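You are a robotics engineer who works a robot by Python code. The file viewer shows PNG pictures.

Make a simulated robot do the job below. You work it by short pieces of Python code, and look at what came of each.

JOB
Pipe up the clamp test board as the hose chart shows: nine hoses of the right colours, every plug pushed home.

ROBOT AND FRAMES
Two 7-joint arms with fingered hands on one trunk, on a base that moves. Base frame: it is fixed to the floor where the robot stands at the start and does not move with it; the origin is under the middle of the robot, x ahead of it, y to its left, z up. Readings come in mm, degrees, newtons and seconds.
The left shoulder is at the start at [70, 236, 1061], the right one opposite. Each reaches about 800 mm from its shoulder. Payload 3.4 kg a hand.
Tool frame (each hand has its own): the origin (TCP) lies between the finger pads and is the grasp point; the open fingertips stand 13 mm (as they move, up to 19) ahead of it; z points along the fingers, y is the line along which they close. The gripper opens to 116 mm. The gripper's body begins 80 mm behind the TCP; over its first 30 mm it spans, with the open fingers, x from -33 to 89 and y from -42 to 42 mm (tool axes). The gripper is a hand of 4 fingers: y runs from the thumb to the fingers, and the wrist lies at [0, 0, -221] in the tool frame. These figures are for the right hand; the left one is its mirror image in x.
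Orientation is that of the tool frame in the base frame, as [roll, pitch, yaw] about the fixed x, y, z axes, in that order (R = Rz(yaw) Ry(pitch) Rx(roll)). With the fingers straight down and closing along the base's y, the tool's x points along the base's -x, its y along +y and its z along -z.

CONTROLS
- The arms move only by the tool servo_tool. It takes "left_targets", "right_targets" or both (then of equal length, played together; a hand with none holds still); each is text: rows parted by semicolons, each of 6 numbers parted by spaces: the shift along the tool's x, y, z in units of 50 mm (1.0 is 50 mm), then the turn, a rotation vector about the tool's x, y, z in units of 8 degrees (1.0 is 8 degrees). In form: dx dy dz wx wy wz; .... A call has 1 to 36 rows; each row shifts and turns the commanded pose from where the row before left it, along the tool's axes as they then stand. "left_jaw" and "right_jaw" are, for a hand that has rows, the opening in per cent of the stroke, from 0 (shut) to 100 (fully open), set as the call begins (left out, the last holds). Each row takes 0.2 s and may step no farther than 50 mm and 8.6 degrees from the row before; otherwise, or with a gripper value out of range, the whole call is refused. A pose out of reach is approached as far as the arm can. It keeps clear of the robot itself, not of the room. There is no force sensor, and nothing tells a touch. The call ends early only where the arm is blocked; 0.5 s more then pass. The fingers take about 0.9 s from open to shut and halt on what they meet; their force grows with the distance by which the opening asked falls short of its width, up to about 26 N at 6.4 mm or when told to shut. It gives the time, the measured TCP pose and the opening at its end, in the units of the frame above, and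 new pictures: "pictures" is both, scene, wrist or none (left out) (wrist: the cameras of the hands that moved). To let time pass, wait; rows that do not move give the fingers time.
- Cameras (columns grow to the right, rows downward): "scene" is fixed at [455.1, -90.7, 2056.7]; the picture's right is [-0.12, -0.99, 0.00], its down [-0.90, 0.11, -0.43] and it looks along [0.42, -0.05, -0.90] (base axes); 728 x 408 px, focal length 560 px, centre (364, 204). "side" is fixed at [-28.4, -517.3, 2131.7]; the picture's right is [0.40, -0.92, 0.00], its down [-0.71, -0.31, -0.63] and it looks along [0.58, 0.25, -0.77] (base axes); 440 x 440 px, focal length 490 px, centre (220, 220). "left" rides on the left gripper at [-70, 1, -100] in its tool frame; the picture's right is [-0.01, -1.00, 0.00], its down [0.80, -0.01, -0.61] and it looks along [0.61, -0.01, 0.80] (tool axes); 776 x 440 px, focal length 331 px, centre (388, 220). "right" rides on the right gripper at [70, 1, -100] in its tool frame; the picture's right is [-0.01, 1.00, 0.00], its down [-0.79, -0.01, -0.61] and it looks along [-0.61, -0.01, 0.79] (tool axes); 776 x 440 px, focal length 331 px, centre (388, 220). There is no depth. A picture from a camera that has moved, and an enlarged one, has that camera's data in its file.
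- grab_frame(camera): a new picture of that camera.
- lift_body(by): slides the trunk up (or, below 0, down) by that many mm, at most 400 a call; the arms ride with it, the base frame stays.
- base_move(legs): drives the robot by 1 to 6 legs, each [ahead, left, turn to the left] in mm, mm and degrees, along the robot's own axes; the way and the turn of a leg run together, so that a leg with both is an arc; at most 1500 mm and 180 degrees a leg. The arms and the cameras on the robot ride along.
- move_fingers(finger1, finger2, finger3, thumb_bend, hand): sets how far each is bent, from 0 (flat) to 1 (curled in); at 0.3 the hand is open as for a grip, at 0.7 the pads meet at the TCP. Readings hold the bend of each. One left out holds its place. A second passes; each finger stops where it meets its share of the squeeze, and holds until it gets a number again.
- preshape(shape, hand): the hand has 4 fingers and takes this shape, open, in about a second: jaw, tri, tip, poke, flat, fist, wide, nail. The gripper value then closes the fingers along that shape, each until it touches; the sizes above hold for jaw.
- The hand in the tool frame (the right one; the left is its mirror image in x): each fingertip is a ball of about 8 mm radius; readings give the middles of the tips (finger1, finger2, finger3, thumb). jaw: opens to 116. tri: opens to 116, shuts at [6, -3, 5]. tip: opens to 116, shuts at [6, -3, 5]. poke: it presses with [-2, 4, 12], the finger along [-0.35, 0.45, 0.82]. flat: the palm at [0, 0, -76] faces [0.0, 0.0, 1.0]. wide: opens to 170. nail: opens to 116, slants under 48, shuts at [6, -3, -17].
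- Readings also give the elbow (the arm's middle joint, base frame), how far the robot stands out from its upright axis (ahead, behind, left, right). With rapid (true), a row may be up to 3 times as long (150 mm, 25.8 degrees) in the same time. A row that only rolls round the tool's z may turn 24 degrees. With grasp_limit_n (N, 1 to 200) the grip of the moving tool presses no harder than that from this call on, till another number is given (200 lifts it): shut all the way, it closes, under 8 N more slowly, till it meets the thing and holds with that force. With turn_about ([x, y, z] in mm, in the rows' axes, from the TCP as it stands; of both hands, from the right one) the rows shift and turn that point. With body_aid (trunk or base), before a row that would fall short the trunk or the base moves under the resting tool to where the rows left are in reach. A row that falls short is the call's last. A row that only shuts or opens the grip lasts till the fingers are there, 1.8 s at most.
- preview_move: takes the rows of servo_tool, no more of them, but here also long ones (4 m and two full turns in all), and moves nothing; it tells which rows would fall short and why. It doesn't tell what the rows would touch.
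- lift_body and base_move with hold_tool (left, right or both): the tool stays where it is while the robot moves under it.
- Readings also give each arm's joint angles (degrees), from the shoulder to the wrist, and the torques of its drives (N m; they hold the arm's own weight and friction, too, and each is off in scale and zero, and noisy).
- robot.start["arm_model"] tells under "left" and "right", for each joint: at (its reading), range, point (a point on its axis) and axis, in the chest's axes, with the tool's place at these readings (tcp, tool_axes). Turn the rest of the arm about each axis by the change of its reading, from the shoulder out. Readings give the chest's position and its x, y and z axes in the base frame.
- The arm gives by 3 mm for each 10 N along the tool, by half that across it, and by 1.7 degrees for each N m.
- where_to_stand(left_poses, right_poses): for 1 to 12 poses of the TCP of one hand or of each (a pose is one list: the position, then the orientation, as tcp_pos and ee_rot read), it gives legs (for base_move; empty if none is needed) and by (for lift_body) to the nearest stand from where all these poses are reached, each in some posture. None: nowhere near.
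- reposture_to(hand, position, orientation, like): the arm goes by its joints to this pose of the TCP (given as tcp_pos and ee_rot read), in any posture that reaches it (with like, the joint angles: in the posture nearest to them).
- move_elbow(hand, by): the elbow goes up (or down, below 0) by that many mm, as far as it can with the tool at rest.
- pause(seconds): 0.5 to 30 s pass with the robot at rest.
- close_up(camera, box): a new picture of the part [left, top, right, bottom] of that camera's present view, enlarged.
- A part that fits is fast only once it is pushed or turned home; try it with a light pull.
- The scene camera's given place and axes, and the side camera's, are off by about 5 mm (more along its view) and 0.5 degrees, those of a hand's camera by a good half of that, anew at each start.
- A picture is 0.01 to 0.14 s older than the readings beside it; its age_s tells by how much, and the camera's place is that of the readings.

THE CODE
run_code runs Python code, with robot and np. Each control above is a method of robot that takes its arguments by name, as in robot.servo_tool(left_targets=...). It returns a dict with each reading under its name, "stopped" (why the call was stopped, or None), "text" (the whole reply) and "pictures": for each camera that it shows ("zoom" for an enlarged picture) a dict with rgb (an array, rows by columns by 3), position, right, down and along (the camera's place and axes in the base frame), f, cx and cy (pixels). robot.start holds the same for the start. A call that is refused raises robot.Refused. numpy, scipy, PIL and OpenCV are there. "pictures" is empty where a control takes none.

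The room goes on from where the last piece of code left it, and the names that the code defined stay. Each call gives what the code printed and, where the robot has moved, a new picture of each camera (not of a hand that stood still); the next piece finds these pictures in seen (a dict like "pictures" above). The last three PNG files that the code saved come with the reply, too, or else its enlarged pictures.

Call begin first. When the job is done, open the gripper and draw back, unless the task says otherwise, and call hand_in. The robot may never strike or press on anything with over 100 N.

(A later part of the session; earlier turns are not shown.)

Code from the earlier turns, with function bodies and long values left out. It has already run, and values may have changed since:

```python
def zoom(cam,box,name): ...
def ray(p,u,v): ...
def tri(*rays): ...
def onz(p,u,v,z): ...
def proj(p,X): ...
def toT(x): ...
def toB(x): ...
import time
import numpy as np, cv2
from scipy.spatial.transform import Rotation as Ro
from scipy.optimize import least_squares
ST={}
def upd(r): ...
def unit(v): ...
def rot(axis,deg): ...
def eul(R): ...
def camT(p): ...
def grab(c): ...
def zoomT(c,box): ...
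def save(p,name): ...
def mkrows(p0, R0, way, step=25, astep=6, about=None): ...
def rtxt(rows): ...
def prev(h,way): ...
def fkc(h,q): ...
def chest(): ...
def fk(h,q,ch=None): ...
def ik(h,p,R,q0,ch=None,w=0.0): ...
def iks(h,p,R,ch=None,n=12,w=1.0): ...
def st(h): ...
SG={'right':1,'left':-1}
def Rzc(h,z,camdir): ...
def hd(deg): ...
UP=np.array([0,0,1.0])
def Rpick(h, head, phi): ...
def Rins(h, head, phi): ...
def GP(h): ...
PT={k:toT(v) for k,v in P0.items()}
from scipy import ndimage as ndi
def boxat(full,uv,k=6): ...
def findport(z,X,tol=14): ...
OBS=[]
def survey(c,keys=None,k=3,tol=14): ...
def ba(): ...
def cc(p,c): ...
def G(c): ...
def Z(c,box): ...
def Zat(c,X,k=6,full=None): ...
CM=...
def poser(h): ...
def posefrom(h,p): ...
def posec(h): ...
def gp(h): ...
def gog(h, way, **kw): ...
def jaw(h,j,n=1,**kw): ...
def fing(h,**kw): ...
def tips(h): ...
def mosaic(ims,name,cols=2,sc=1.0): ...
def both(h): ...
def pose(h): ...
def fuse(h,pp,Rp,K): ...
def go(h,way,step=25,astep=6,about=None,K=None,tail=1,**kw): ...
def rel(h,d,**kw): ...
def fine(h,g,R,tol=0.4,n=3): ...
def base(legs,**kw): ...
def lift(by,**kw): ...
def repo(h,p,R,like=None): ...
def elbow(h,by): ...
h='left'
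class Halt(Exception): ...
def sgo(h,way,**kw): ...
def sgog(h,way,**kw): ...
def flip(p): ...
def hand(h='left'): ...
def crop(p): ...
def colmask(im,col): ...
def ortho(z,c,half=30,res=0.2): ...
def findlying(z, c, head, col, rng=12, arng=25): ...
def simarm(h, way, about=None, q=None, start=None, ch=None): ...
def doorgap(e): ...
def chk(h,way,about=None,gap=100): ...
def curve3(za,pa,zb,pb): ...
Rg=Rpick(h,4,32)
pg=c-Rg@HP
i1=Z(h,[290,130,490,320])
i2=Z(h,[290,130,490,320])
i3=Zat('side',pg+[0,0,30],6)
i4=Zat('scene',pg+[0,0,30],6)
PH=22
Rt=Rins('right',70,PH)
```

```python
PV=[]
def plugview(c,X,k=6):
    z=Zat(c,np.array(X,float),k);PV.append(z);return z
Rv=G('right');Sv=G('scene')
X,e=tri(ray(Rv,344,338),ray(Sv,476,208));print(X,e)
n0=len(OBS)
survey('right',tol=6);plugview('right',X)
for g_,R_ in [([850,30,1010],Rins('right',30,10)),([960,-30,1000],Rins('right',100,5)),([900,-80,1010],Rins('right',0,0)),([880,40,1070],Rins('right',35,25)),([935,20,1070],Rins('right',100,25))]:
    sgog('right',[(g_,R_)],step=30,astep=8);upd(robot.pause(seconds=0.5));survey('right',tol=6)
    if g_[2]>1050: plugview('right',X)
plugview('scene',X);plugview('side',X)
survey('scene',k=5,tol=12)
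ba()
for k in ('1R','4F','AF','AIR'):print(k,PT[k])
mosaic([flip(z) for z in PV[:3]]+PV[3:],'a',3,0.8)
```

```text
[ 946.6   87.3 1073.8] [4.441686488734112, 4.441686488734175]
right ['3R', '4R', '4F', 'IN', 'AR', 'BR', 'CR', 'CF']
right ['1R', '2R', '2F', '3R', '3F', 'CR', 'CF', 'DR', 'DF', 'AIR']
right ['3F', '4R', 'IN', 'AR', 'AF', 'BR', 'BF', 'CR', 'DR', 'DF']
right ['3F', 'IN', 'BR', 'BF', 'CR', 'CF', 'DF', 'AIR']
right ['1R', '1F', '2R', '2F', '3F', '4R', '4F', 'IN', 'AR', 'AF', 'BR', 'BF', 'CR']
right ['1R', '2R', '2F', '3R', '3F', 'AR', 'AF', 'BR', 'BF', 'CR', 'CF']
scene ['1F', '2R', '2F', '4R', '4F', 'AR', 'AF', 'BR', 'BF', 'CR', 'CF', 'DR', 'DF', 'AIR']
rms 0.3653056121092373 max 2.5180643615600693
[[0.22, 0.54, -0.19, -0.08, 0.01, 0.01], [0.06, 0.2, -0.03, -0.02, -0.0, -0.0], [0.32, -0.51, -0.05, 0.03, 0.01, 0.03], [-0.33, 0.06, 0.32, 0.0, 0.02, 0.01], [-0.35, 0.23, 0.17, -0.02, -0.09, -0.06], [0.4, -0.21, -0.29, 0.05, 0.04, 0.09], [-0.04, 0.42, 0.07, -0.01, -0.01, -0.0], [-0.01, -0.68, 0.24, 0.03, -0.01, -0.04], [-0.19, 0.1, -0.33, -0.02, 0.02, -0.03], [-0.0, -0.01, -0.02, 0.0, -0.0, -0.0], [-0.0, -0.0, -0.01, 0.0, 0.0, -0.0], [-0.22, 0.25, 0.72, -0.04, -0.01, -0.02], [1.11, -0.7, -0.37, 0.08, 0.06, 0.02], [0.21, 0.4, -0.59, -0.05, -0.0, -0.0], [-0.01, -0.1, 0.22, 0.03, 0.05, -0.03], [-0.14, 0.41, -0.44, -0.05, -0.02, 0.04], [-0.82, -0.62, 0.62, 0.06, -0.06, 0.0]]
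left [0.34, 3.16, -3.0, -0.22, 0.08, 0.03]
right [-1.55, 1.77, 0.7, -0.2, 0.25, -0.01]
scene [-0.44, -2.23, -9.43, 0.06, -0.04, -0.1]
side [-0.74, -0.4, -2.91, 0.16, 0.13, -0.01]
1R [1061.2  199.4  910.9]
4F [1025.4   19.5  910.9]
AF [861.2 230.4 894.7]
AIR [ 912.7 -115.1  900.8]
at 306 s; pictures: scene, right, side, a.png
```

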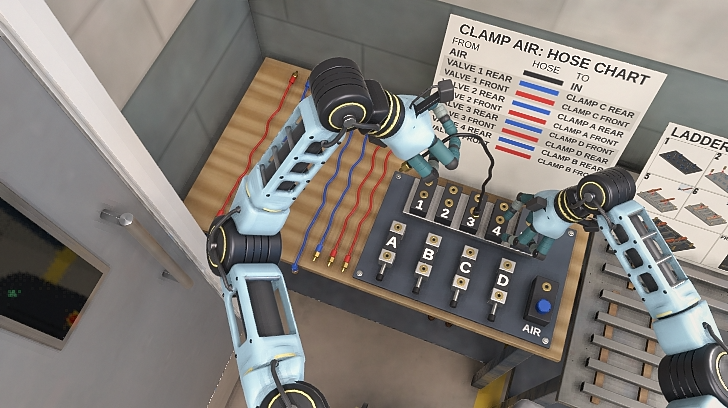

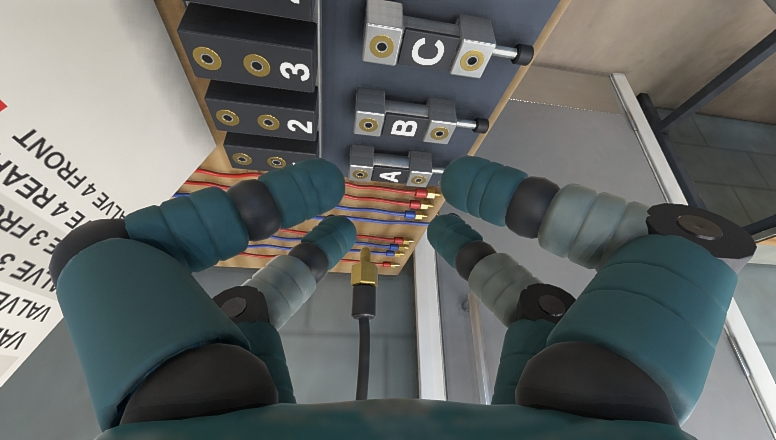

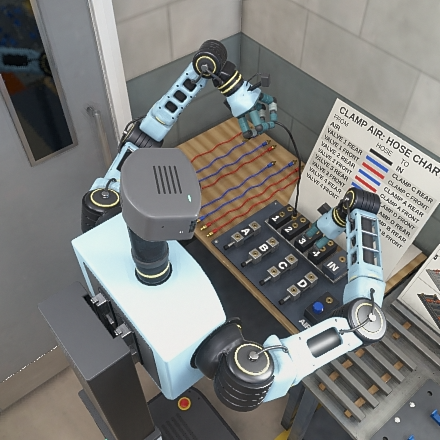

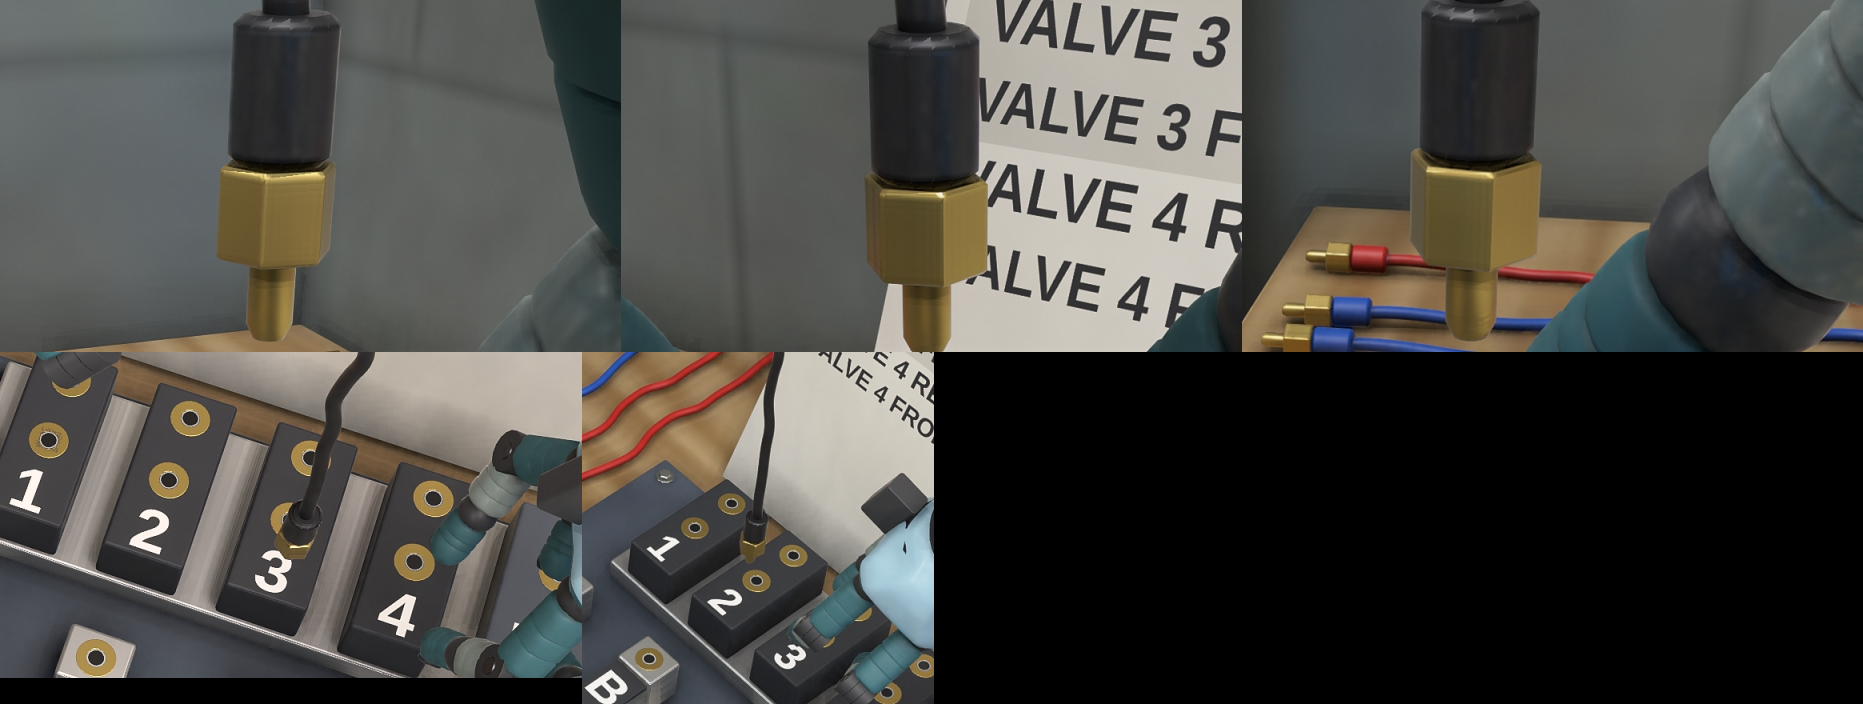

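```python
lib10=r'''
DIM=dict(rn=3.15,Ln=12.0,ch=2.5,rt=1.9,Rh=7.6,Lh=12.0,rs=6.7,Ls=29.5)
_t=np.linspace(0,2*np.pi,40,endpoint=False)
def parts(D):
    C=lambda s,r:np.c_[r*np.cos(_t),r*np.sin(_t),np.full(40,s)]
    k=np.arange(6)*np.pi/3;H=lambda s,r:np.c_[r*np.cos(k),r*np.sin(k),np.full(6,s)]
    return [np.vstack([C(0,D['rn']),C(D['Ln']-D['ch'],D['rn']),C(D['Ln'],D['rt'])]),
            np.vstack([H(0,D['Rh']-.35),H(-.35,D['Rh']),H(-D['Lh']+.35,D['Rh']),H(-D['Lh'],D['Rh']-.35)]),
            np.vstack([C(-D['Lh']-.2,D['rs']-.6),C(-D['Lh']-.9,D['rs']),C(-D['Ls']+1.0,D['rs']),C(-D['Ls'],D['rs']-1.2)])]
def projn(z,X):
    d=X-z['position'];w=d@z['along'];return np.c_[z['cx']+z['f']*(d@z['right'])/w,z['cy']+z['f']*(d@z['down'])/w]
def hulls(z,o,F,D):
    out=[]
    for P in parts(D):
        q=projn(z,o+P@F.T);i=cv2.convexHull(q.astype(np.float32),returnPoints=False)[:,0];q=q[i]
        e=np.roll(q,-1,0)-q;L=np.linalg.norm(e,axis=1)+1e-9;n=np.c_[e[:,1],-e[:,0]]/L[:,None]
        if ((q-q.mean(0))*n).sum()<0: n=-n
        k=L>0.05;out.append((q[k],e[k],L[k],n[k]))
    return out
def sdist(hl,pts): return (pts@hl[3].T-(hl[0]*hl[3]).sum(1)).max(1)
def frame(a,ref=None):
    a=unit(a);ref=np.array([1,0.01,0.02]) if ref is None else ref
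    x=unit(ref-a*(ref@a));return np.c_[x,np.cross(a,x),a]
def feats(z,col):
    im=cv2.GaussianBlur(z['rgb'].astype(np.float32),(0,0),0.8);R_,G_,B_=im[...,0],im[...,1],im[...,2]
    br=np.clip(((G_-B_)/(R_+8)-0.24)/0.12,0,1)*(G_>0.6*R_)*(R_>G_*0.98)
    if col=='red': sl=np.clip(((R_-G_)/(R_+10)-0.36)/0.15,0,1)*(G_-B_<0.15*R_+5)
    elif col=='blue': sl=np.clip(((B_-G_)/(B_+10)-0.22)/0.15,0,1)*(B_>R_)
    else: sl=np.clip((80-im.max(2))/25,0,1)*(G_-R_<7)*(R_-B_<12)
    fi=((G_-R_>0.22*G_+3)&(B_-R_>0.2*B_+3)&(B_<1.3*G_))
    return im,br.astype(np.float32),sl.astype(np.float32),ndi.binary_dilation(ndi.binary_opening(fi,iterations=2),iterations=3)
def coarse(z,o,F,col,ds=(1.0,),rolls=(0,),win=None):
    im,br,sl,fi=feats(z,col);k=3;sm=lambda m:cv2.resize(m,None,fx=1/k,fy=1/k,interpolation=cv2.INTER_AREA)
    pad=60;B=np.pad(sm(br*2-1),pad);S_=np.pad(sm((sl*2-1)*~fi),pad);best=None;v=unit(o-z['position'])
    for d in ds:
        for ro in rolls:
            F2=rot(v,ro)@F;mid=z['position']+(o-F[:,2]*9-z['position'])*d;o2=mid+F2[:,2]*9;hl=hulls(z,o2,F2,DIM);al=np.vstack([x[0] for x in hl]);lo=al.min(0)-8*k;sh=((al.max(0)-lo)/k+9).astype(int)
            if sh[1]>=B.shape[0] or sh[0]>=B.shape[1]: continue
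            ms=[cv2.fillConvexPoly(np.zeros((sh[1],sh[0]),np.uint8),np.round(((x[0]-lo)/k-.5)*8).astype(np.int32),1,shift=3) for x in hl]
            mb=((ms[0]|ms[1])&(1-ms[2]));ker=np.ones((11,11),np.uint8)
            Tb=(2.*mb-cv2.dilate(mb,ker)).astype(np.float32);Ts=(2.*ms[2]-cv2.dilate(ms[2],ker)).astype(np.float32)*(0.4 if col=='black' else 1)
            r=(cv2.matchTemplate(B,Tb,cv2.TM_CCORR)+cv2.matchTemplate(S_,Ts,cv2.TM_CCORR))/(np.abs(Tb).sum()+np.abs(Ts).sum())
            if win:
                yy,xx=np.mgrid[:r.shape[0],:r.shape[1]];r=np.where(np.hypot((xx-pad)*k-lo[0],(yy-pad)*k-lo[1])<win,r,-9)
            i,j=np.unravel_index(r.argmax(),r.shape)
            if best is None or r[i,j]>best[0]:
                uv=proj(z,mid)+(np.array([j-pad,i-pad])*k-lo);dd=ray(z,*uv)[1];m2=z['position']+dd*((mid-z['position'])@z['along'])/(dd@z['along'])
                best=(float(r[i,j]),m2+F2[:,2]*9,F2)
    return best
def edges(z,ft,o,F,D,W):
    im,br,sl,fi=ft;hl=hulls(z,o,F,D);H_,W_=br.shape;out=[];top=(o-z['position'])@F[:,2]>12
    ts=np.arange(-W-5,W+5.1,0.5);hose=proj(z,o-F[:,2]*(D['Ls']+2));sc=z['f']/((o-z['position'])@z['along'])
    for i,(q,e,L,n) in enumerate(hl):
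        cum=np.r_[0,np.cumsum(L)];s=np.arange(1,cum[-1],3.0);j=np.searchsorted(cum,s)-1
        P=q[j]+e[j]*((s-cum[j])/L[j])[:,None];N=n[j];ok=(P[:,0]>6)&(P[:,0]<W_-6)&(P[:,1]>6)&(P[:,1]<H_-6)
        for m in range(3):
            if m!=i and not(i==2 and m==1 and top): ok&=sdist(hl[m],P)>2
        if i==2: ok&=np.linalg.norm(P-hose,axis=1)>4.2*sc
        P,N=P[ok],N[ok]
        if not len(P): out.append(np.zeros((0,2)));continue
        Q=(P[:,None]+ts[None,:,None]*N[:,None]-.5).astype(np.float32);sam=lambda m:cv2.remap(m,Q[...,0],Q[...,1],cv2.INTER_LINEAR,borderMode=cv2.BORDER_REPLICATE)
        I=np.sqrt(sam(im)+10);gr=np.linalg.norm(np.roll(I,-2,1)-np.roll(I,2,1),axis=2);c=sam(br if i<2 else sl)
        cs=ndi.uniform_filter1d(c,7,axis=1);stp=np.clip(np.roll(cs,6,1)-np.roll(cs,-6,1),0,1)
        S_=np.minimum(gr,2.5+0.1*gr)*(0.12+stp)*np.exp(-0.5*(ts/(W*.8))**2);S_[:,:10]=0;S_[:,-10:]=0;k=S_.argmax(1);r_=np.arange(len(k))
        for it in range(3): k=np.clip(k+np.where(gr[r_,k+1]>gr[r_,k],1,np.where(gr[r_,k-1]>gr[r_,k],-1,0)),2,len(ts)-3)
        a,b,c_=gr[r_,k-1],gr[r_,k],gr[r_,k+1];t=ts[k]+0.5*np.clip(0.5*(a-c_)/(a-2*b+c_-1e-6),-.5,.5)
        good=(S_.max(1)>0.12)&(b>0.5)&(sam(fi.astype(np.float32))[r_,k]<0.5);out.append((P+t[:,None]*N)[good])
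    return out
def fitplug(zs,o,F,col,free=(),offs=False,Ws=(14,9,6,4,3),spin=True,prior=None):
    fts=[feats(z,col) for z in zs];D=dict(DIM);best=None
    for sp in ((0,20,40) if spin else (0,)):
        o1=np.array(o,float);F1=F@rot([0,0,1],sp);D1=dict(D);off=np.zeros((len(zs),3))
        for W in Ws:
            E=[edges(z,ft,o1+d,F1,D1,W) for z,ft,d in zip(zs,fts,off)]
            def un(x):
                Dx=dict(D1)
                for i,k in enumerate(free): Dx[k]=D1[k]+x[6+i]
                return o1+x[:3],Ro.from_rotvec(x[3:6]/30).as_matrix()@F1,Dx,off+(x[6+len(free):].reshape(-1,3) if offs else 0)
            def f(x):
                ox,Fx,Dx,of=un(x);r=[]
                for z,e,d in zip(zs,E,of):
                    r+=[sdist(hl,p) for hl,p in zip(hulls(z,ox+d,Fx,Dx),e) if len(p)]
                return np.concatenate(r+[x[:6]*0.05]+([of.ravel()*1.0] if offs else [])+([prior(ox,Fx)] if prior else []))
            s=least_squares(f,np.zeros(6+len(free)+(3*len(zs) if offs else 0)),loss='cauchy',f_scale=max(0.8,W/4),max_nfev=15,diff_step=None,x_scale=1.0)
            o1,F1,D1,off=un(s.x)
        r=s.fun;sc=int((np.abs(r)<1.0).sum())
        if best is None or sc>best['n']: best=dict(o=o1,F=F1,D=D1,n=sc,tot=len(r),rms=float(np.sqrt(np.mean(np.minimum(r**2,4)))),off=off,E=E)
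    return best
def drawfit(z,b,k=0):
    im=z['rgb'].copy()
    for hl in hulls(z,b['o']+b['off'][k],b['F'],b['D']): cv2.polylines(im,[np.round((hl[0]-.5)*16).astype(np.int32)],True,(0,255,0),1,cv2.LINE_AA,4)
    for e in b['E'][k]:
        for p in e: cv2.circle(im,(int(p[0]),int(p[1])),1,(255,0,255),-1)
    c=proj(z,b['o']-b['F'][:,2]*9);x=int(np.clip(c[0]-170,0,im.shape[1]-340));return im[:,x:x+340]
'''
open('lib10.py','w').write(lib10);exec(lib10)
t=time.time()
views=[]
for g_,R_ in [(None,None),([905,35,1072],Rins('right',65,25)),([890,65,1072],Rins('right',20,25))]:
    if g_ is not None: sgog('right',[(g_,R_)],step=15,astep=6);upd(robot.pause(seconds=0.5))
    views.append(Zat('right',np.array([945,90,1074.]),4))
cs=[coarse(z,np.array([945,90,1066.]),frame([0,0,-1]),'black',ds=(0.92,0.96,1,1.04,1.08),rolls=(-6,-3,0,3,6)) for z in views]
for c in cs:print(c[0],c[1],np.round(c[2][:,2],2).tolist())
o,e=tri(*[(z['position'],unit(c[1]-z['position'])) for z,c in zip(views,cs)]);print(o,e)
b=fitplug(views,o,frame(sum(c[2][:,2] for c in cs)),'black',free=('rn','Ln','Rh','Lh','rs','Ls','ch','rt'),offs=True,Ws=(14,10,7,5,4,3,3))
print(b['o'],np.round(b['F'][:,2],3).tolist(),{k:round(float(v),2) for k,v in b['D'].items()},b['n'],b['tot'],b['rms'],b['off'],time.time()-t)
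mosaic([drawfit(z,b,k)[::-1,::-1] for k,z in enumerate(views)],'a',3,1.5)
```

```text
err right [-1.2 -0.4 -3.7] 0.3
0.8067927360534668 [ 937.2   95.2 1061.4] [0.0, 0.0, -1.0]
0.835233211517334 [ 942.5   89.9 1063.7] [0.0, 0.0, -1.0]
0.7774184942245483 [ 945.    84.5 1062.4] [0.0, 0.0, -1.0]
[ 938.3   82.2 1065.9] [0.08290989819252863, 0.8246124260733351, 0.8623126166098999]
[ 938.2   81.6 1065.6] [-0.001, -0.004, -1.0] {'rn': 3.05, 'Ln': 10.97, 'ch': 1.83, 'rt': 2.05, 'Rh': 7.86, 'Lh': 12.05, 'rs': 6.55, 'Ls': 29.43} 678 795 0.694171386362721 [[ 0.1 -1.6  0.2]
 [ 0.3  0.5  0.3]
 [-0.8 -0.1 -0.7]] 25.743072271347046
at 311 s; pictures: scene, right, side, a.png
```

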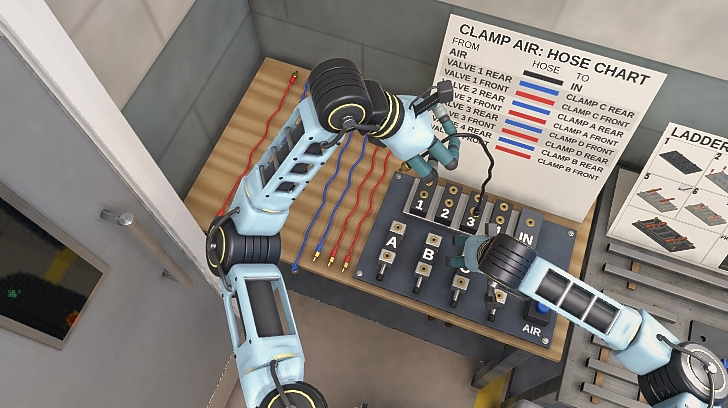

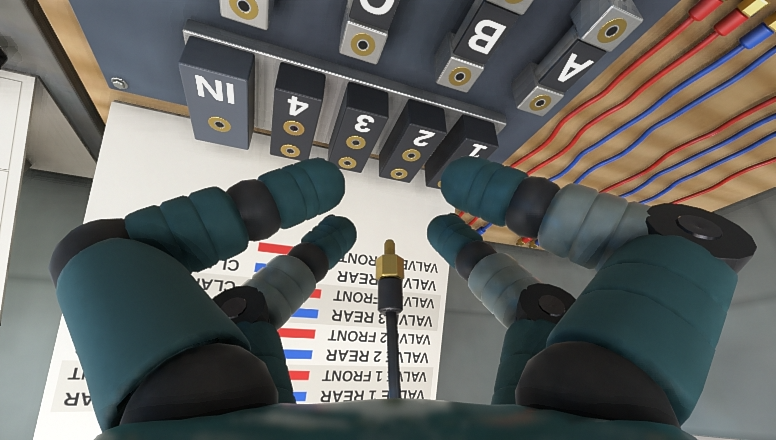

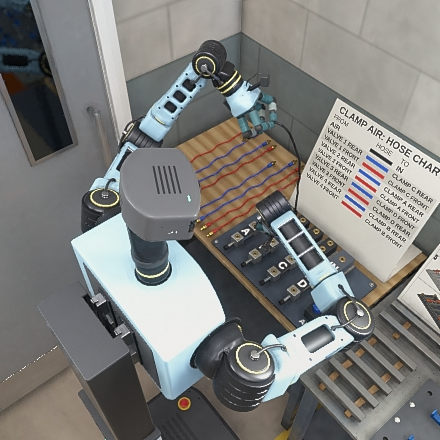

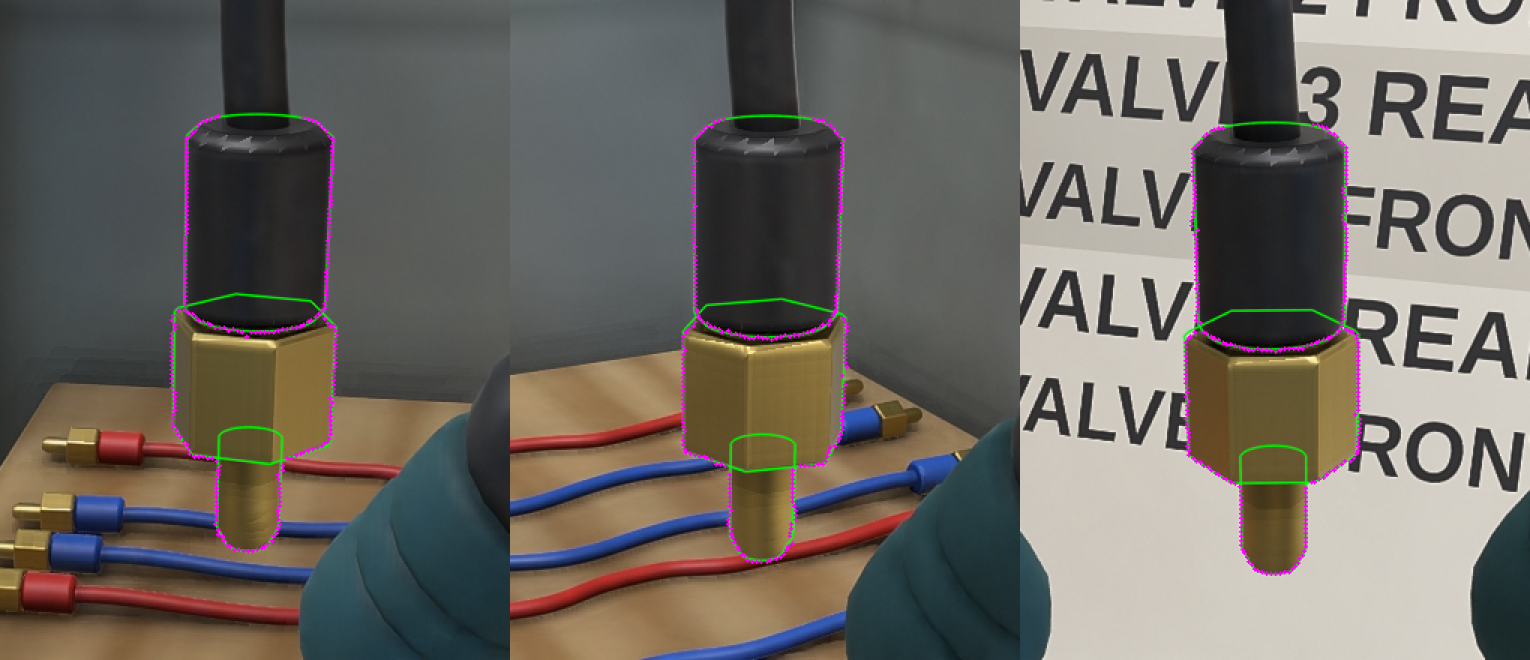

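```python
DIM.update(b['D']);t=time.time()
for z in views:
    c=fitplug([z],b['o'],b['F'],'black',spin=False,Ws=(12,8,5,3,3));print(c['o'],np.round(c['F'][:,2],3).tolist(),c['n'],c['tot'],round(c['rms'],2))
print(time.time()-t)
for i in range(4):
    upd(robot.pause(seconds=0.5));z=Zat('right',b['o']+[0,0,9],4)
    c=fitplug([z],b['o'],b['F'],'black',spin=False,Ws=(12,8,5,3,3));print(ST['clock'],c['o'],np.round(c['F'][:,2],3).tolist(),c['n'],c['tot'],round(c['rms'],2))
```

```text
[ 938.3   80.2 1065.7] [-0.003, -0.003, -1.0] 230 256 0.61
[ 938.6   82.1 1065.8] [-0.003, -0.014, -1.0] 223 266 0.72
[ 937.3   81.5 1065. ] [0.006, -0.001, -1.0] 245 272 0.64
1.2774991989135742
311.6 [ 937.4   82.2 1064.8] [0.005, 0.002, -1.0] 237 272 0.7
312.1 [ 937.3   81.8 1064.8] [0.006, 0.001, -1.0] 244 271 0.63
312.6 [ 937.2   81.9 1064.8] [0.006, 0.001, -1.0] 241 272 0.66
313.2 [ 937.4   81.9 1064.8] [0.005, 0.001, -1.0] 246 272 0.63
at 313 s; pictures: scene, side, 672_zoom.png, 675_zoom.png, 678_zoom.png
```

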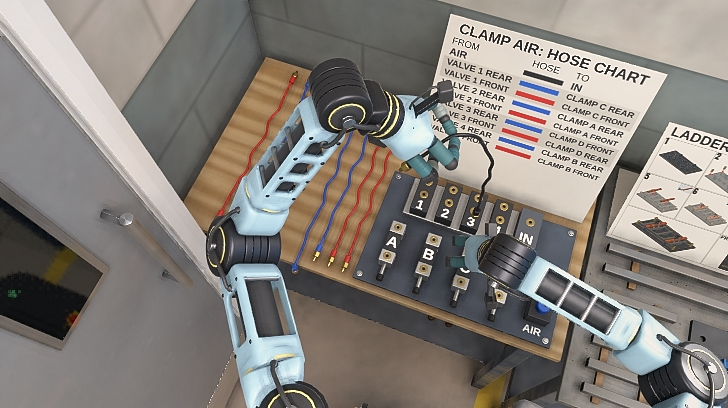

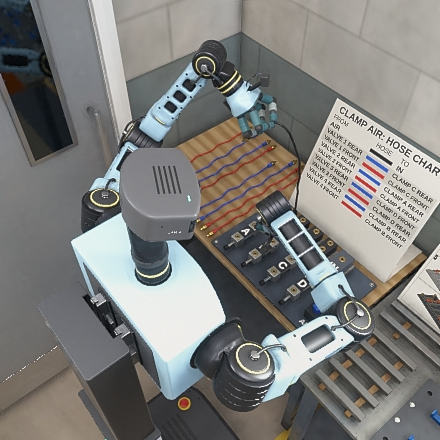

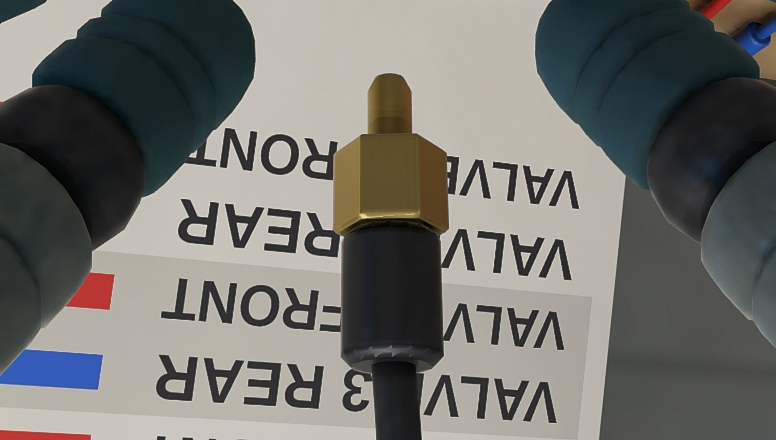

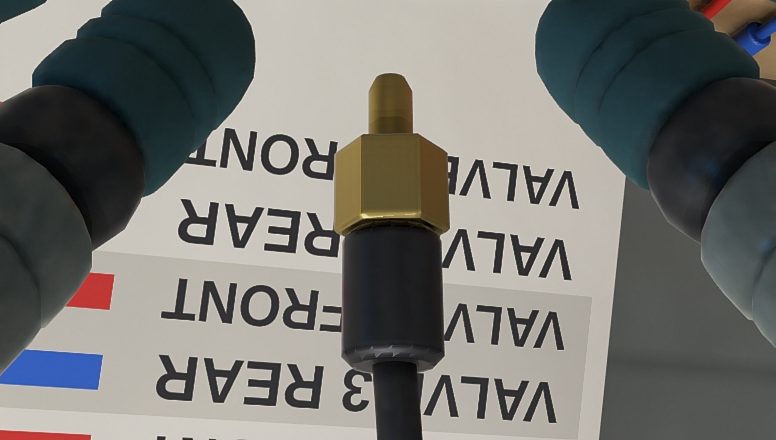

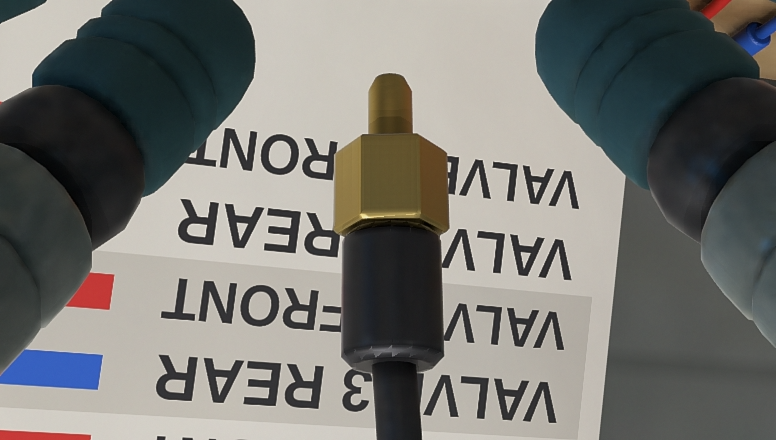

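```python
lib11=r'''
def toolcam(z,h):
    q=dict(z);q['position']=CM[h][0].copy();q['right'],q['down'],q['along']=CM[h][1].T;return cc(q,h)
def camtool(h):
    return toolcam(dict(f=331.4,cx=388.,cy=220.,rgb=np.zeros((440,776,3),np.uint8)),h)
def nominal(h,ph=None):
    f=np.radians(PH if ph is None else ph);a=np.array([SG[h]*np.sin(f),0,np.cos(f)]);return GP(h)+a*SGRIP,frame(a)
SGRIP=22.0
def see(h,col,o,F,search=False,k=4,spin=None,ds=(0.9,0.95,1,1.05,1.1),rolls=(-8,-4,0,4,8),win=None):
    # plug pose in the tool frame; o,F: guess in the tool frame
    ct=camtool(h);zr=zoomT(h,boxat(ct,proj(ct,o-F[:,2]*9),k));z=toolcam(zr,h);sc=None
    if search: sc,o,F=coarse(z,o,F,col,ds,rolls,win)
    b=fitplug([z],o,F,col,spin=search if spin is None else spin,Ws=(14,9,6,4,3,3));b['z']=z;b['raw']=zr;b['sc']=sc;b['pic']=drawfit(z,b)[::-1,::-1];b['a']=b['F'][:,2]
    d=GP(h)-b['o'];a=b['a'];n=unit(np.cross([0,1,0],a))*SG[h]
    b['txt']='s %.1f n %.1f y %.1f phi %.1f yaw %.1f fit %d/%d'%(-d@a,-d@n,-(d-a*(d@a))[1],np.degrees(np.arctan2(a[0]*SG[h],a[2])),np.degrees(np.arcsin(a[1])),b['n'],b['tot'])+('' if sc is None else ' sc %.2f'%sc)
    return b
def w2t(h,o,F):
    p,R=pose(h);return R.T@(o-p),R.T@F
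def t2w(h,b):
    p,R=pose(h);return p+R@b['o'],R@b['F']
def Rfor(h,a,head,ph=None):
    R=Rins(h,head,PH if ph is None else ph);ax=np.cross([0,0,-1],a)
    return R if np.linalg.norm(ax)<1e-6 else rot(ax,np.degrees(np.arccos(-a[2])))@R
def pinch(h,steps=(0.64,0.66,0.675,0.685,0.695)):
    for b in steps: fing(h,finger2=b,finger3=b)
    print('tips',ST[h+'_fingertips'][1:3])
'''
open('lib11.py','w').write(lib11);exec(lib11)
T='right';HEAD=65
o,F=b['o'],b['F'];Rt=Rfor(T,F[:,2],HEAD)
sgog(T,[(o-F[:,2]*SGRIP-hd(HEAD)*35,Rt)],step=15)
b1=see(T,'black',*w2t(T,o,F),search=True,ds=(0.97,1,1.03),rolls=(0,));print(b1['txt']);o,F=t2w(T,b1);print(o)
gog(T,[(o-F[:,2]*SGRIP,Rt)],step=8,K=0);upd(robot.pause(seconds=0.5))
b2=see(T,'black',*w2t(T,o,F),search=True,ds=(0.97,1,1.03),rolls=(0,));print(b2['txt'])
mosaic([b1['pic'],b2['pic']],'a')
```

```text
s 23.1 n -34.7 y -0.7 phi 22.5 yaw -0.5 fit 204/260 sc 0.83
[ 938.5   81.9 1065.3]
s 21.2 n 0.2 y -0.8 phi 22.1 yaw 0.2 fit 239/317 sc 0.81
at 317 s; pictures: scene, right, side, a.png
```

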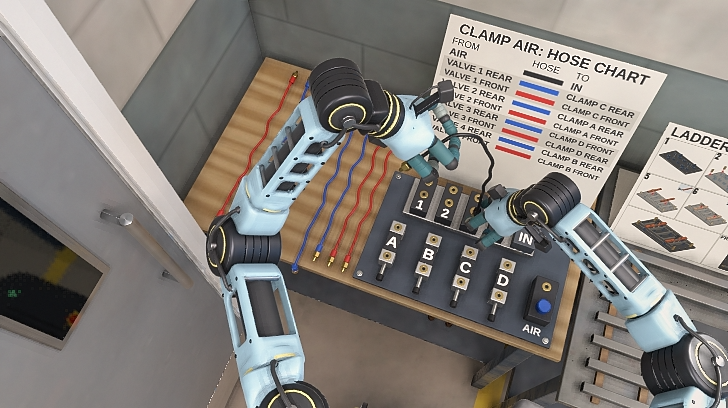

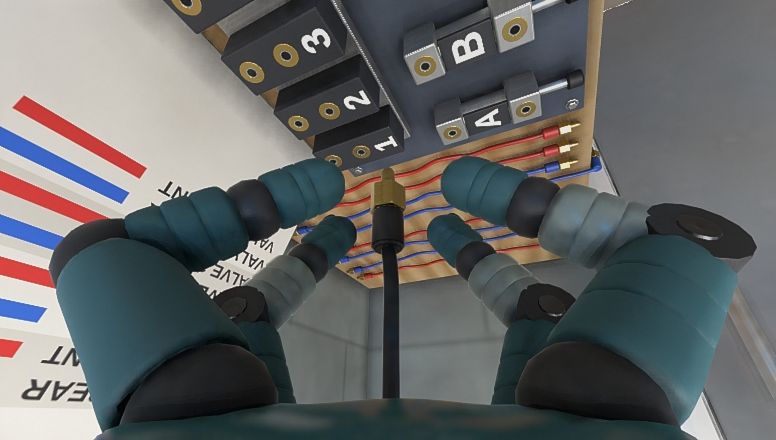

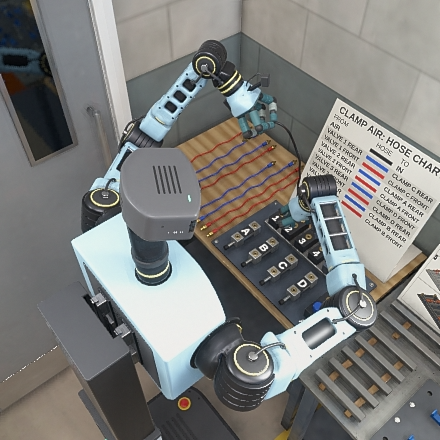

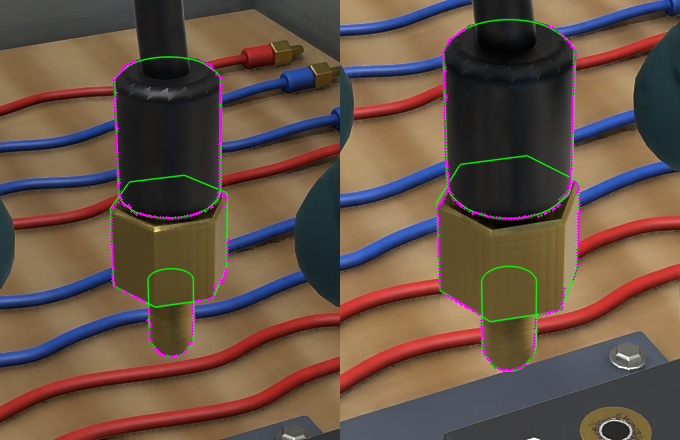

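```python
lib12=r'''
def go2(tl,tr,step=15,astep=4,**kw):
    tg={'left':tl,'right':tr};n=1
    for h,(p,R) in tg.items():
        chk(h,[(np.array(p,float),R)]);n=max(n,len(mkrows(*pose(h),[(p,R)],step,astep)))
    rows={}
    for h,(p1,R1) in tg.items():
        p0,R0=pose(h);rv=Ro.from_matrix(R0.T@R1).as_rotvec();p1=np.array(p1,float)
        rows[h]=mkrows(p0,R0,[(p0+(p1-p0)*i/n,R0@Ro.from_rotvec(rv*i/n).as_matrix()) for i in range(1,n+1)],1e3,1e3)+[np.zeros(6)]
    for i in range(0,n+1,36):
        r=upd(robot.servo_tool(left_targets=rtxt(rows['left'][i:i+36]),right_targets=rtxt(rows['right'][i:i+36]),**kw))
        if r['stopped']: break
    for h,(p,R) in tg.items():
        e,ea=fuse(h,np.array(p,float),R,0.9)
        if np.linalg.norm(e)>3.5 or ea>1.5: print('  err',h,e,round(ea,1))
    if r['stopped']: raise Halt('stopped')
def placepose(h,b,port,head,dz):
    # tool pose that stands the held plug plumb over the port, shoulder dz above its face
    a=b['a'];y=unit(np.array([0,1,0])-a*a[1]);Ft=np.c_[np.cross(y,a),y,a]
    R0=Rins(h,head,PH);yw=R0[:,1];aw=-UP;Fw=np.c_[np.cross(yw,aw),yw,aw];R=Fw@Ft.T
    return PT[port]+[0,0,dz]-R@b['o'],R
'''
open('lib12.py','w').write(lib12);exec(lib12)
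pinch(T)
b3=see(T,'black',b2['o'],b2['F'],search=True,ds=(1,),rolls=(-3,0,3),win=40);print(b3['txt'])
pl,Rl=pose('left')
sgo('left',[(pl+[0,0,-15],Rl)])
p,R=placepose(T,b3,'AIR',HEAD,40)
go2((np.array([875,0,1215.]),Rpick('left',-65,45)),(p,R));st('left');st(T)
b4=see(T,'black',b3['o'],b3['F'],search=True,ds=(1,),rolls=(-3,0,3),win=40);print(b4['txt'])
mosaic([b3['pic'],b4['pic']],'a')
```

```text
tips [[-19.1, 13.8, 4.9], [-18.3, -14.7, 4.4]]
s 21.7 n -0.5 y 0.2 phi 23.5 yaw -4.0 fit 203/274 sc 0.72
Traceback (most recent call last):
  File "code50", line 30, in <module>
    go2((np.array([875,0,1215.]),Rpick('left',-65,45)),(p,R));st('left');st(T)
    ~~~^^^^^^^^^^^^^^^^^^^^^^^^^^^^^^^^^^^^^^^^^^^^^^^^^^^^^^
Halt: left hand would fall short: row 3, 4 (row 3: the arm would meet the other arm; short by 10.0 mm and 0.0 degrees; the last pose is in reach with the trunk moved by -150.0 mm; with body_aid the robot looks for a place from which the rows are in reach) of 4
at 325 s; pictures: scene, left, side, 694_zoom.png
```

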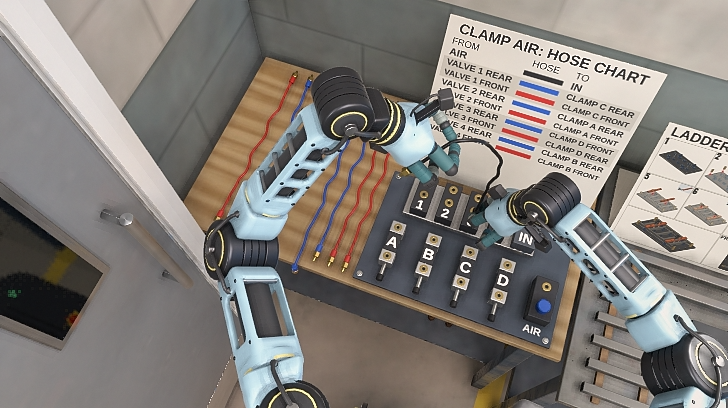

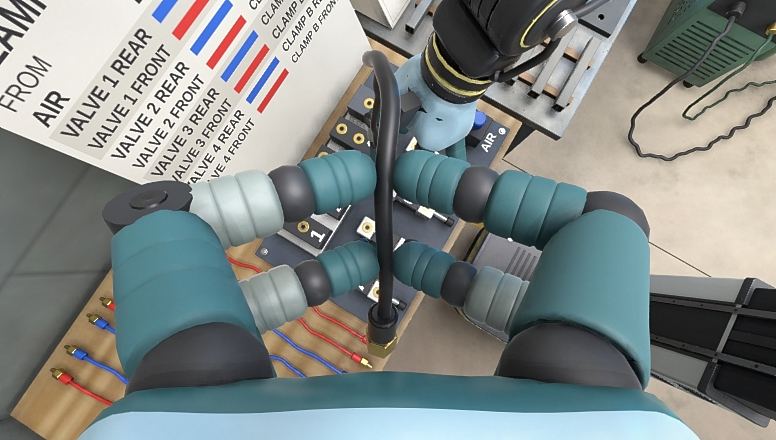

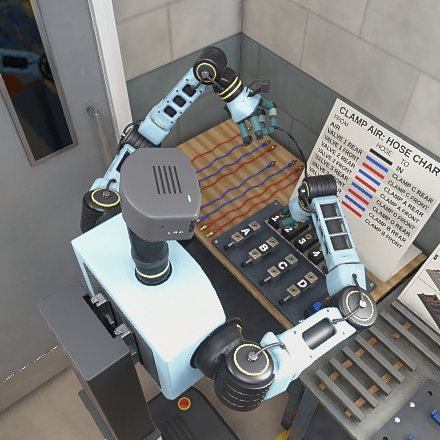

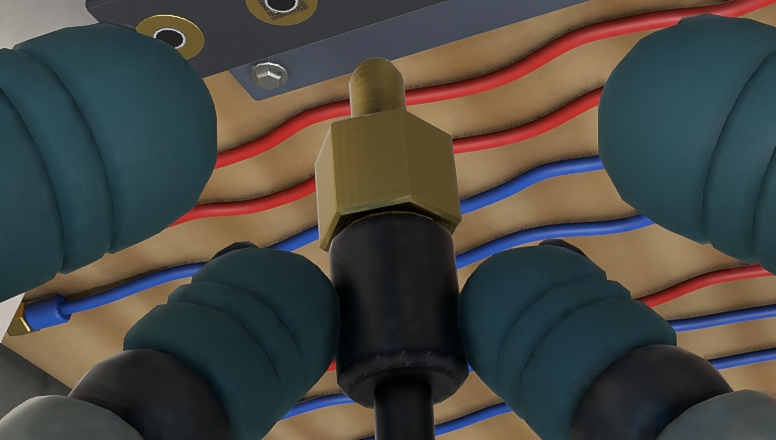

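```python
lib13=r'''
def rows2(tg,step,astep):
    n=max(len(mkrows(*pose(h),[(p,R)],step,astep)) for h,(p,R) in tg.items());rows={}
    for h,(p1,R1) in tg.items():
        p0,R0=pose(h);rv=Ro.from_matrix(R0.T@R1).as_rotvec();p1=np.array(p1,float)
        rows[h]=mkrows(p0,R0,[(p0+(p1-p0)*i/n,R0@Ro.from_rotvec(rv*i/n).as_matrix()) for i in range(1,n+1)],1e3,1e3)+[np.zeros(6)]
    return rows
def go2(tl,tr,step=15,astep=4,**kw):
    tg={'left':tl,'right':tr};rows=rows2(tg,40,10)
    t=robot.preview_move(left_targets=rtxt(rows['left']),right_targets=rtxt(rows['right']))['text']
    if 'fall short' in t: raise Halt(t.split('fingertips')[0]+' of %d'%len(rows['left']))
    s=simarm('left',[(np.array(tl[0],float),tl[1])]);g=[doorgap(x[1][3]) for x in s]
    if min(g)<100 and min(g)<doorgap(toT(ST['left_elbow']))-8: raise Halt('elbow near door: %s'%s[int(np.argmin(g))][1][3])
    rows=rows2(tg,step,astep)
    for i in range(0,len(rows['left']),36):
        r=upd(robot.servo_tool(left_targets=rtxt(rows['left'][i:i+36]),right_targets=rtxt(rows['right'][i:i+36]),**kw))
        if r['stopped']: break
    for h,(p,R) in tg.items():
        e,ea=fuse(h,np.array(p,float),R,0.9)
        if np.linalg.norm(e)>3.5 or ea>1.5: print('  err',h,e,round(ea,1))
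    if r['stopped']: raise Halt('stopped')
'''
open('lib13.py','w').write(lib13);exec(lib13)
tips(T)
upd(robot.servo_tool(right_targets='0 0 0 0 0 0',grasp_limit_n=200));tips(T)
fing(T,finger2=0.69,finger3=0.69);tips(T)
upd(robot.pause(seconds=1));tips(T);tips('left')
b3=see(T,'black',b3['o'],b3['F'],search=True,ds=(1,),rolls=(-3,0,3),win=40);print(b3['txt']);save(b3['z'],'a')
```

```text
bend [0.64, 0.66, 0.66, 0.48] tips [[18.7, 22.7, -17.1], [-18.7, 11.4, 7.2], [-18.7, -12.0, 6.9], [18.9, -20.5, -17.5]]
bend [0.64, 0.66, 0.68, 0.48] tips [[18.7, 22.7, -17.1], [-19.0, 12.9, 5.4], [-18.5, -12.0, 2.6], [18.9, -20.5, -17.5]]
bend [0.64, 0.66, 0.66, 0.48] tips [[18.7, 22.7, -17.1], [-19.8, 12.3, 6.5], [-19.6, -11.8, 7.1], [18.9, -20.5, -17.5]]
bend [0.64, 0.66, 0.66, 0.48] tips [[18.7, 22.7, -17.1], [-19.8, 12.3, 6.5], [-19.6, -11.8, 7.1], [18.9, -20.5, -17.5]]
bend [0.73, 0.74, 0.74, 0.52] tips [[-18.9, 10.3, -17.7], [19.2, 11.2, -15.7], [19.0, -10.2, -15.8], [-19.5, -9.3, -15.6]]
s 23.4 n -1.9 y 0.4 phi 21.8 yaw -1.2 fit 169/237 sc 0.65
at 328 s; pictures: scene, side, a.png
```

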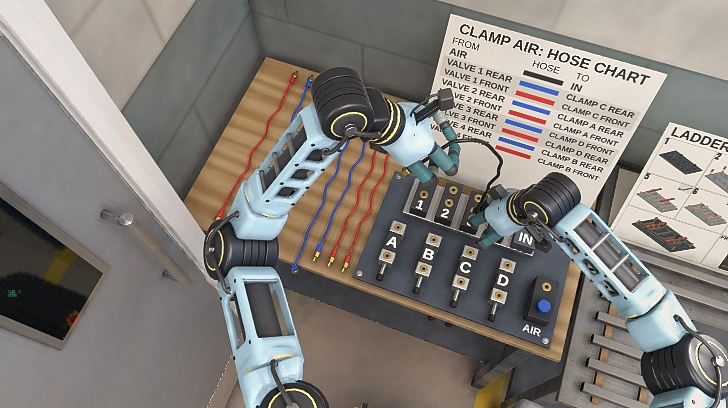

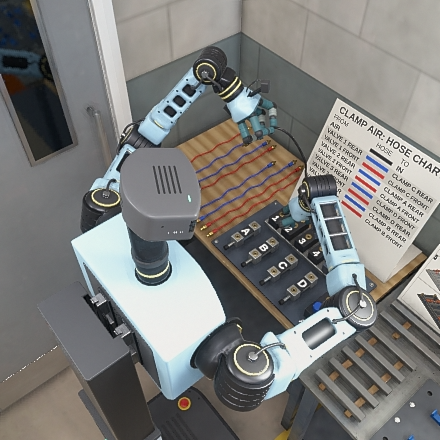

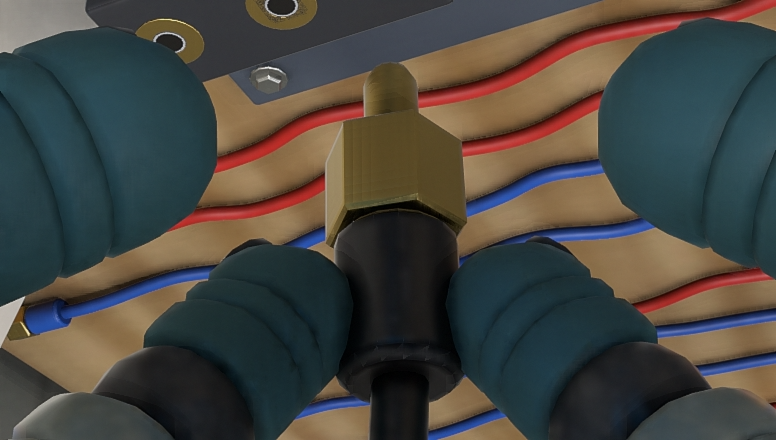

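```python
p,R=placepose(T,b3,'AIR',HEAD,40)
go2((np.array([875,5,1225.]),Rpick('left',-65,45)),(p,R));st('left');st(T);tips(T)
b4=see(T,'black',b3['o'],b3['F'],search=True,ds=(1,),rolls=(-3,0,3),win=40);print(b4['txt'])
o,F=t2w(T,b4);print(o-PT['AIR'],F[:,2].round(3).tolist())
mosaic([b3['pic'],b4['pic'],Zat('scene',o,6),Zat('side',o,6)],'a',4)
```

```text
left p [ 875.8    4.4 1224.4] z [0.3, -0.64, -0.71] x [-0.3, 0.64, -0.7] q [61, 31, -41, 112, -105, 83, -91] elb [ 676.6  352.8 1204.9] w 0.4
right p [ 904.1 -135.5  960.8] z [0.14, 0.34, -0.93] x [-0.4, -0.84, -0.37] q [57, 44, -70, 94, -105, 67, 70] elb [ 636.8 -414.7 1194.3] w 28.3
bend [0.64, 0.66, 0.66, 0.48] tips [[18.7, 22.7, -17.1], [-19.8, 12.3, 6.5], [-19.6, -11.8, 7.1], [18.9, -20.5, -17.5]]
s 23.6 n -2.3 y 0.5 phi 23.6 yaw -2.2 fit 170/240 sc 0.57
[ 0.4 -1.4 38.7] [0.007, -0.038, -0.999]
at 332 s; pictures: scene, right, left, side, a.png
```

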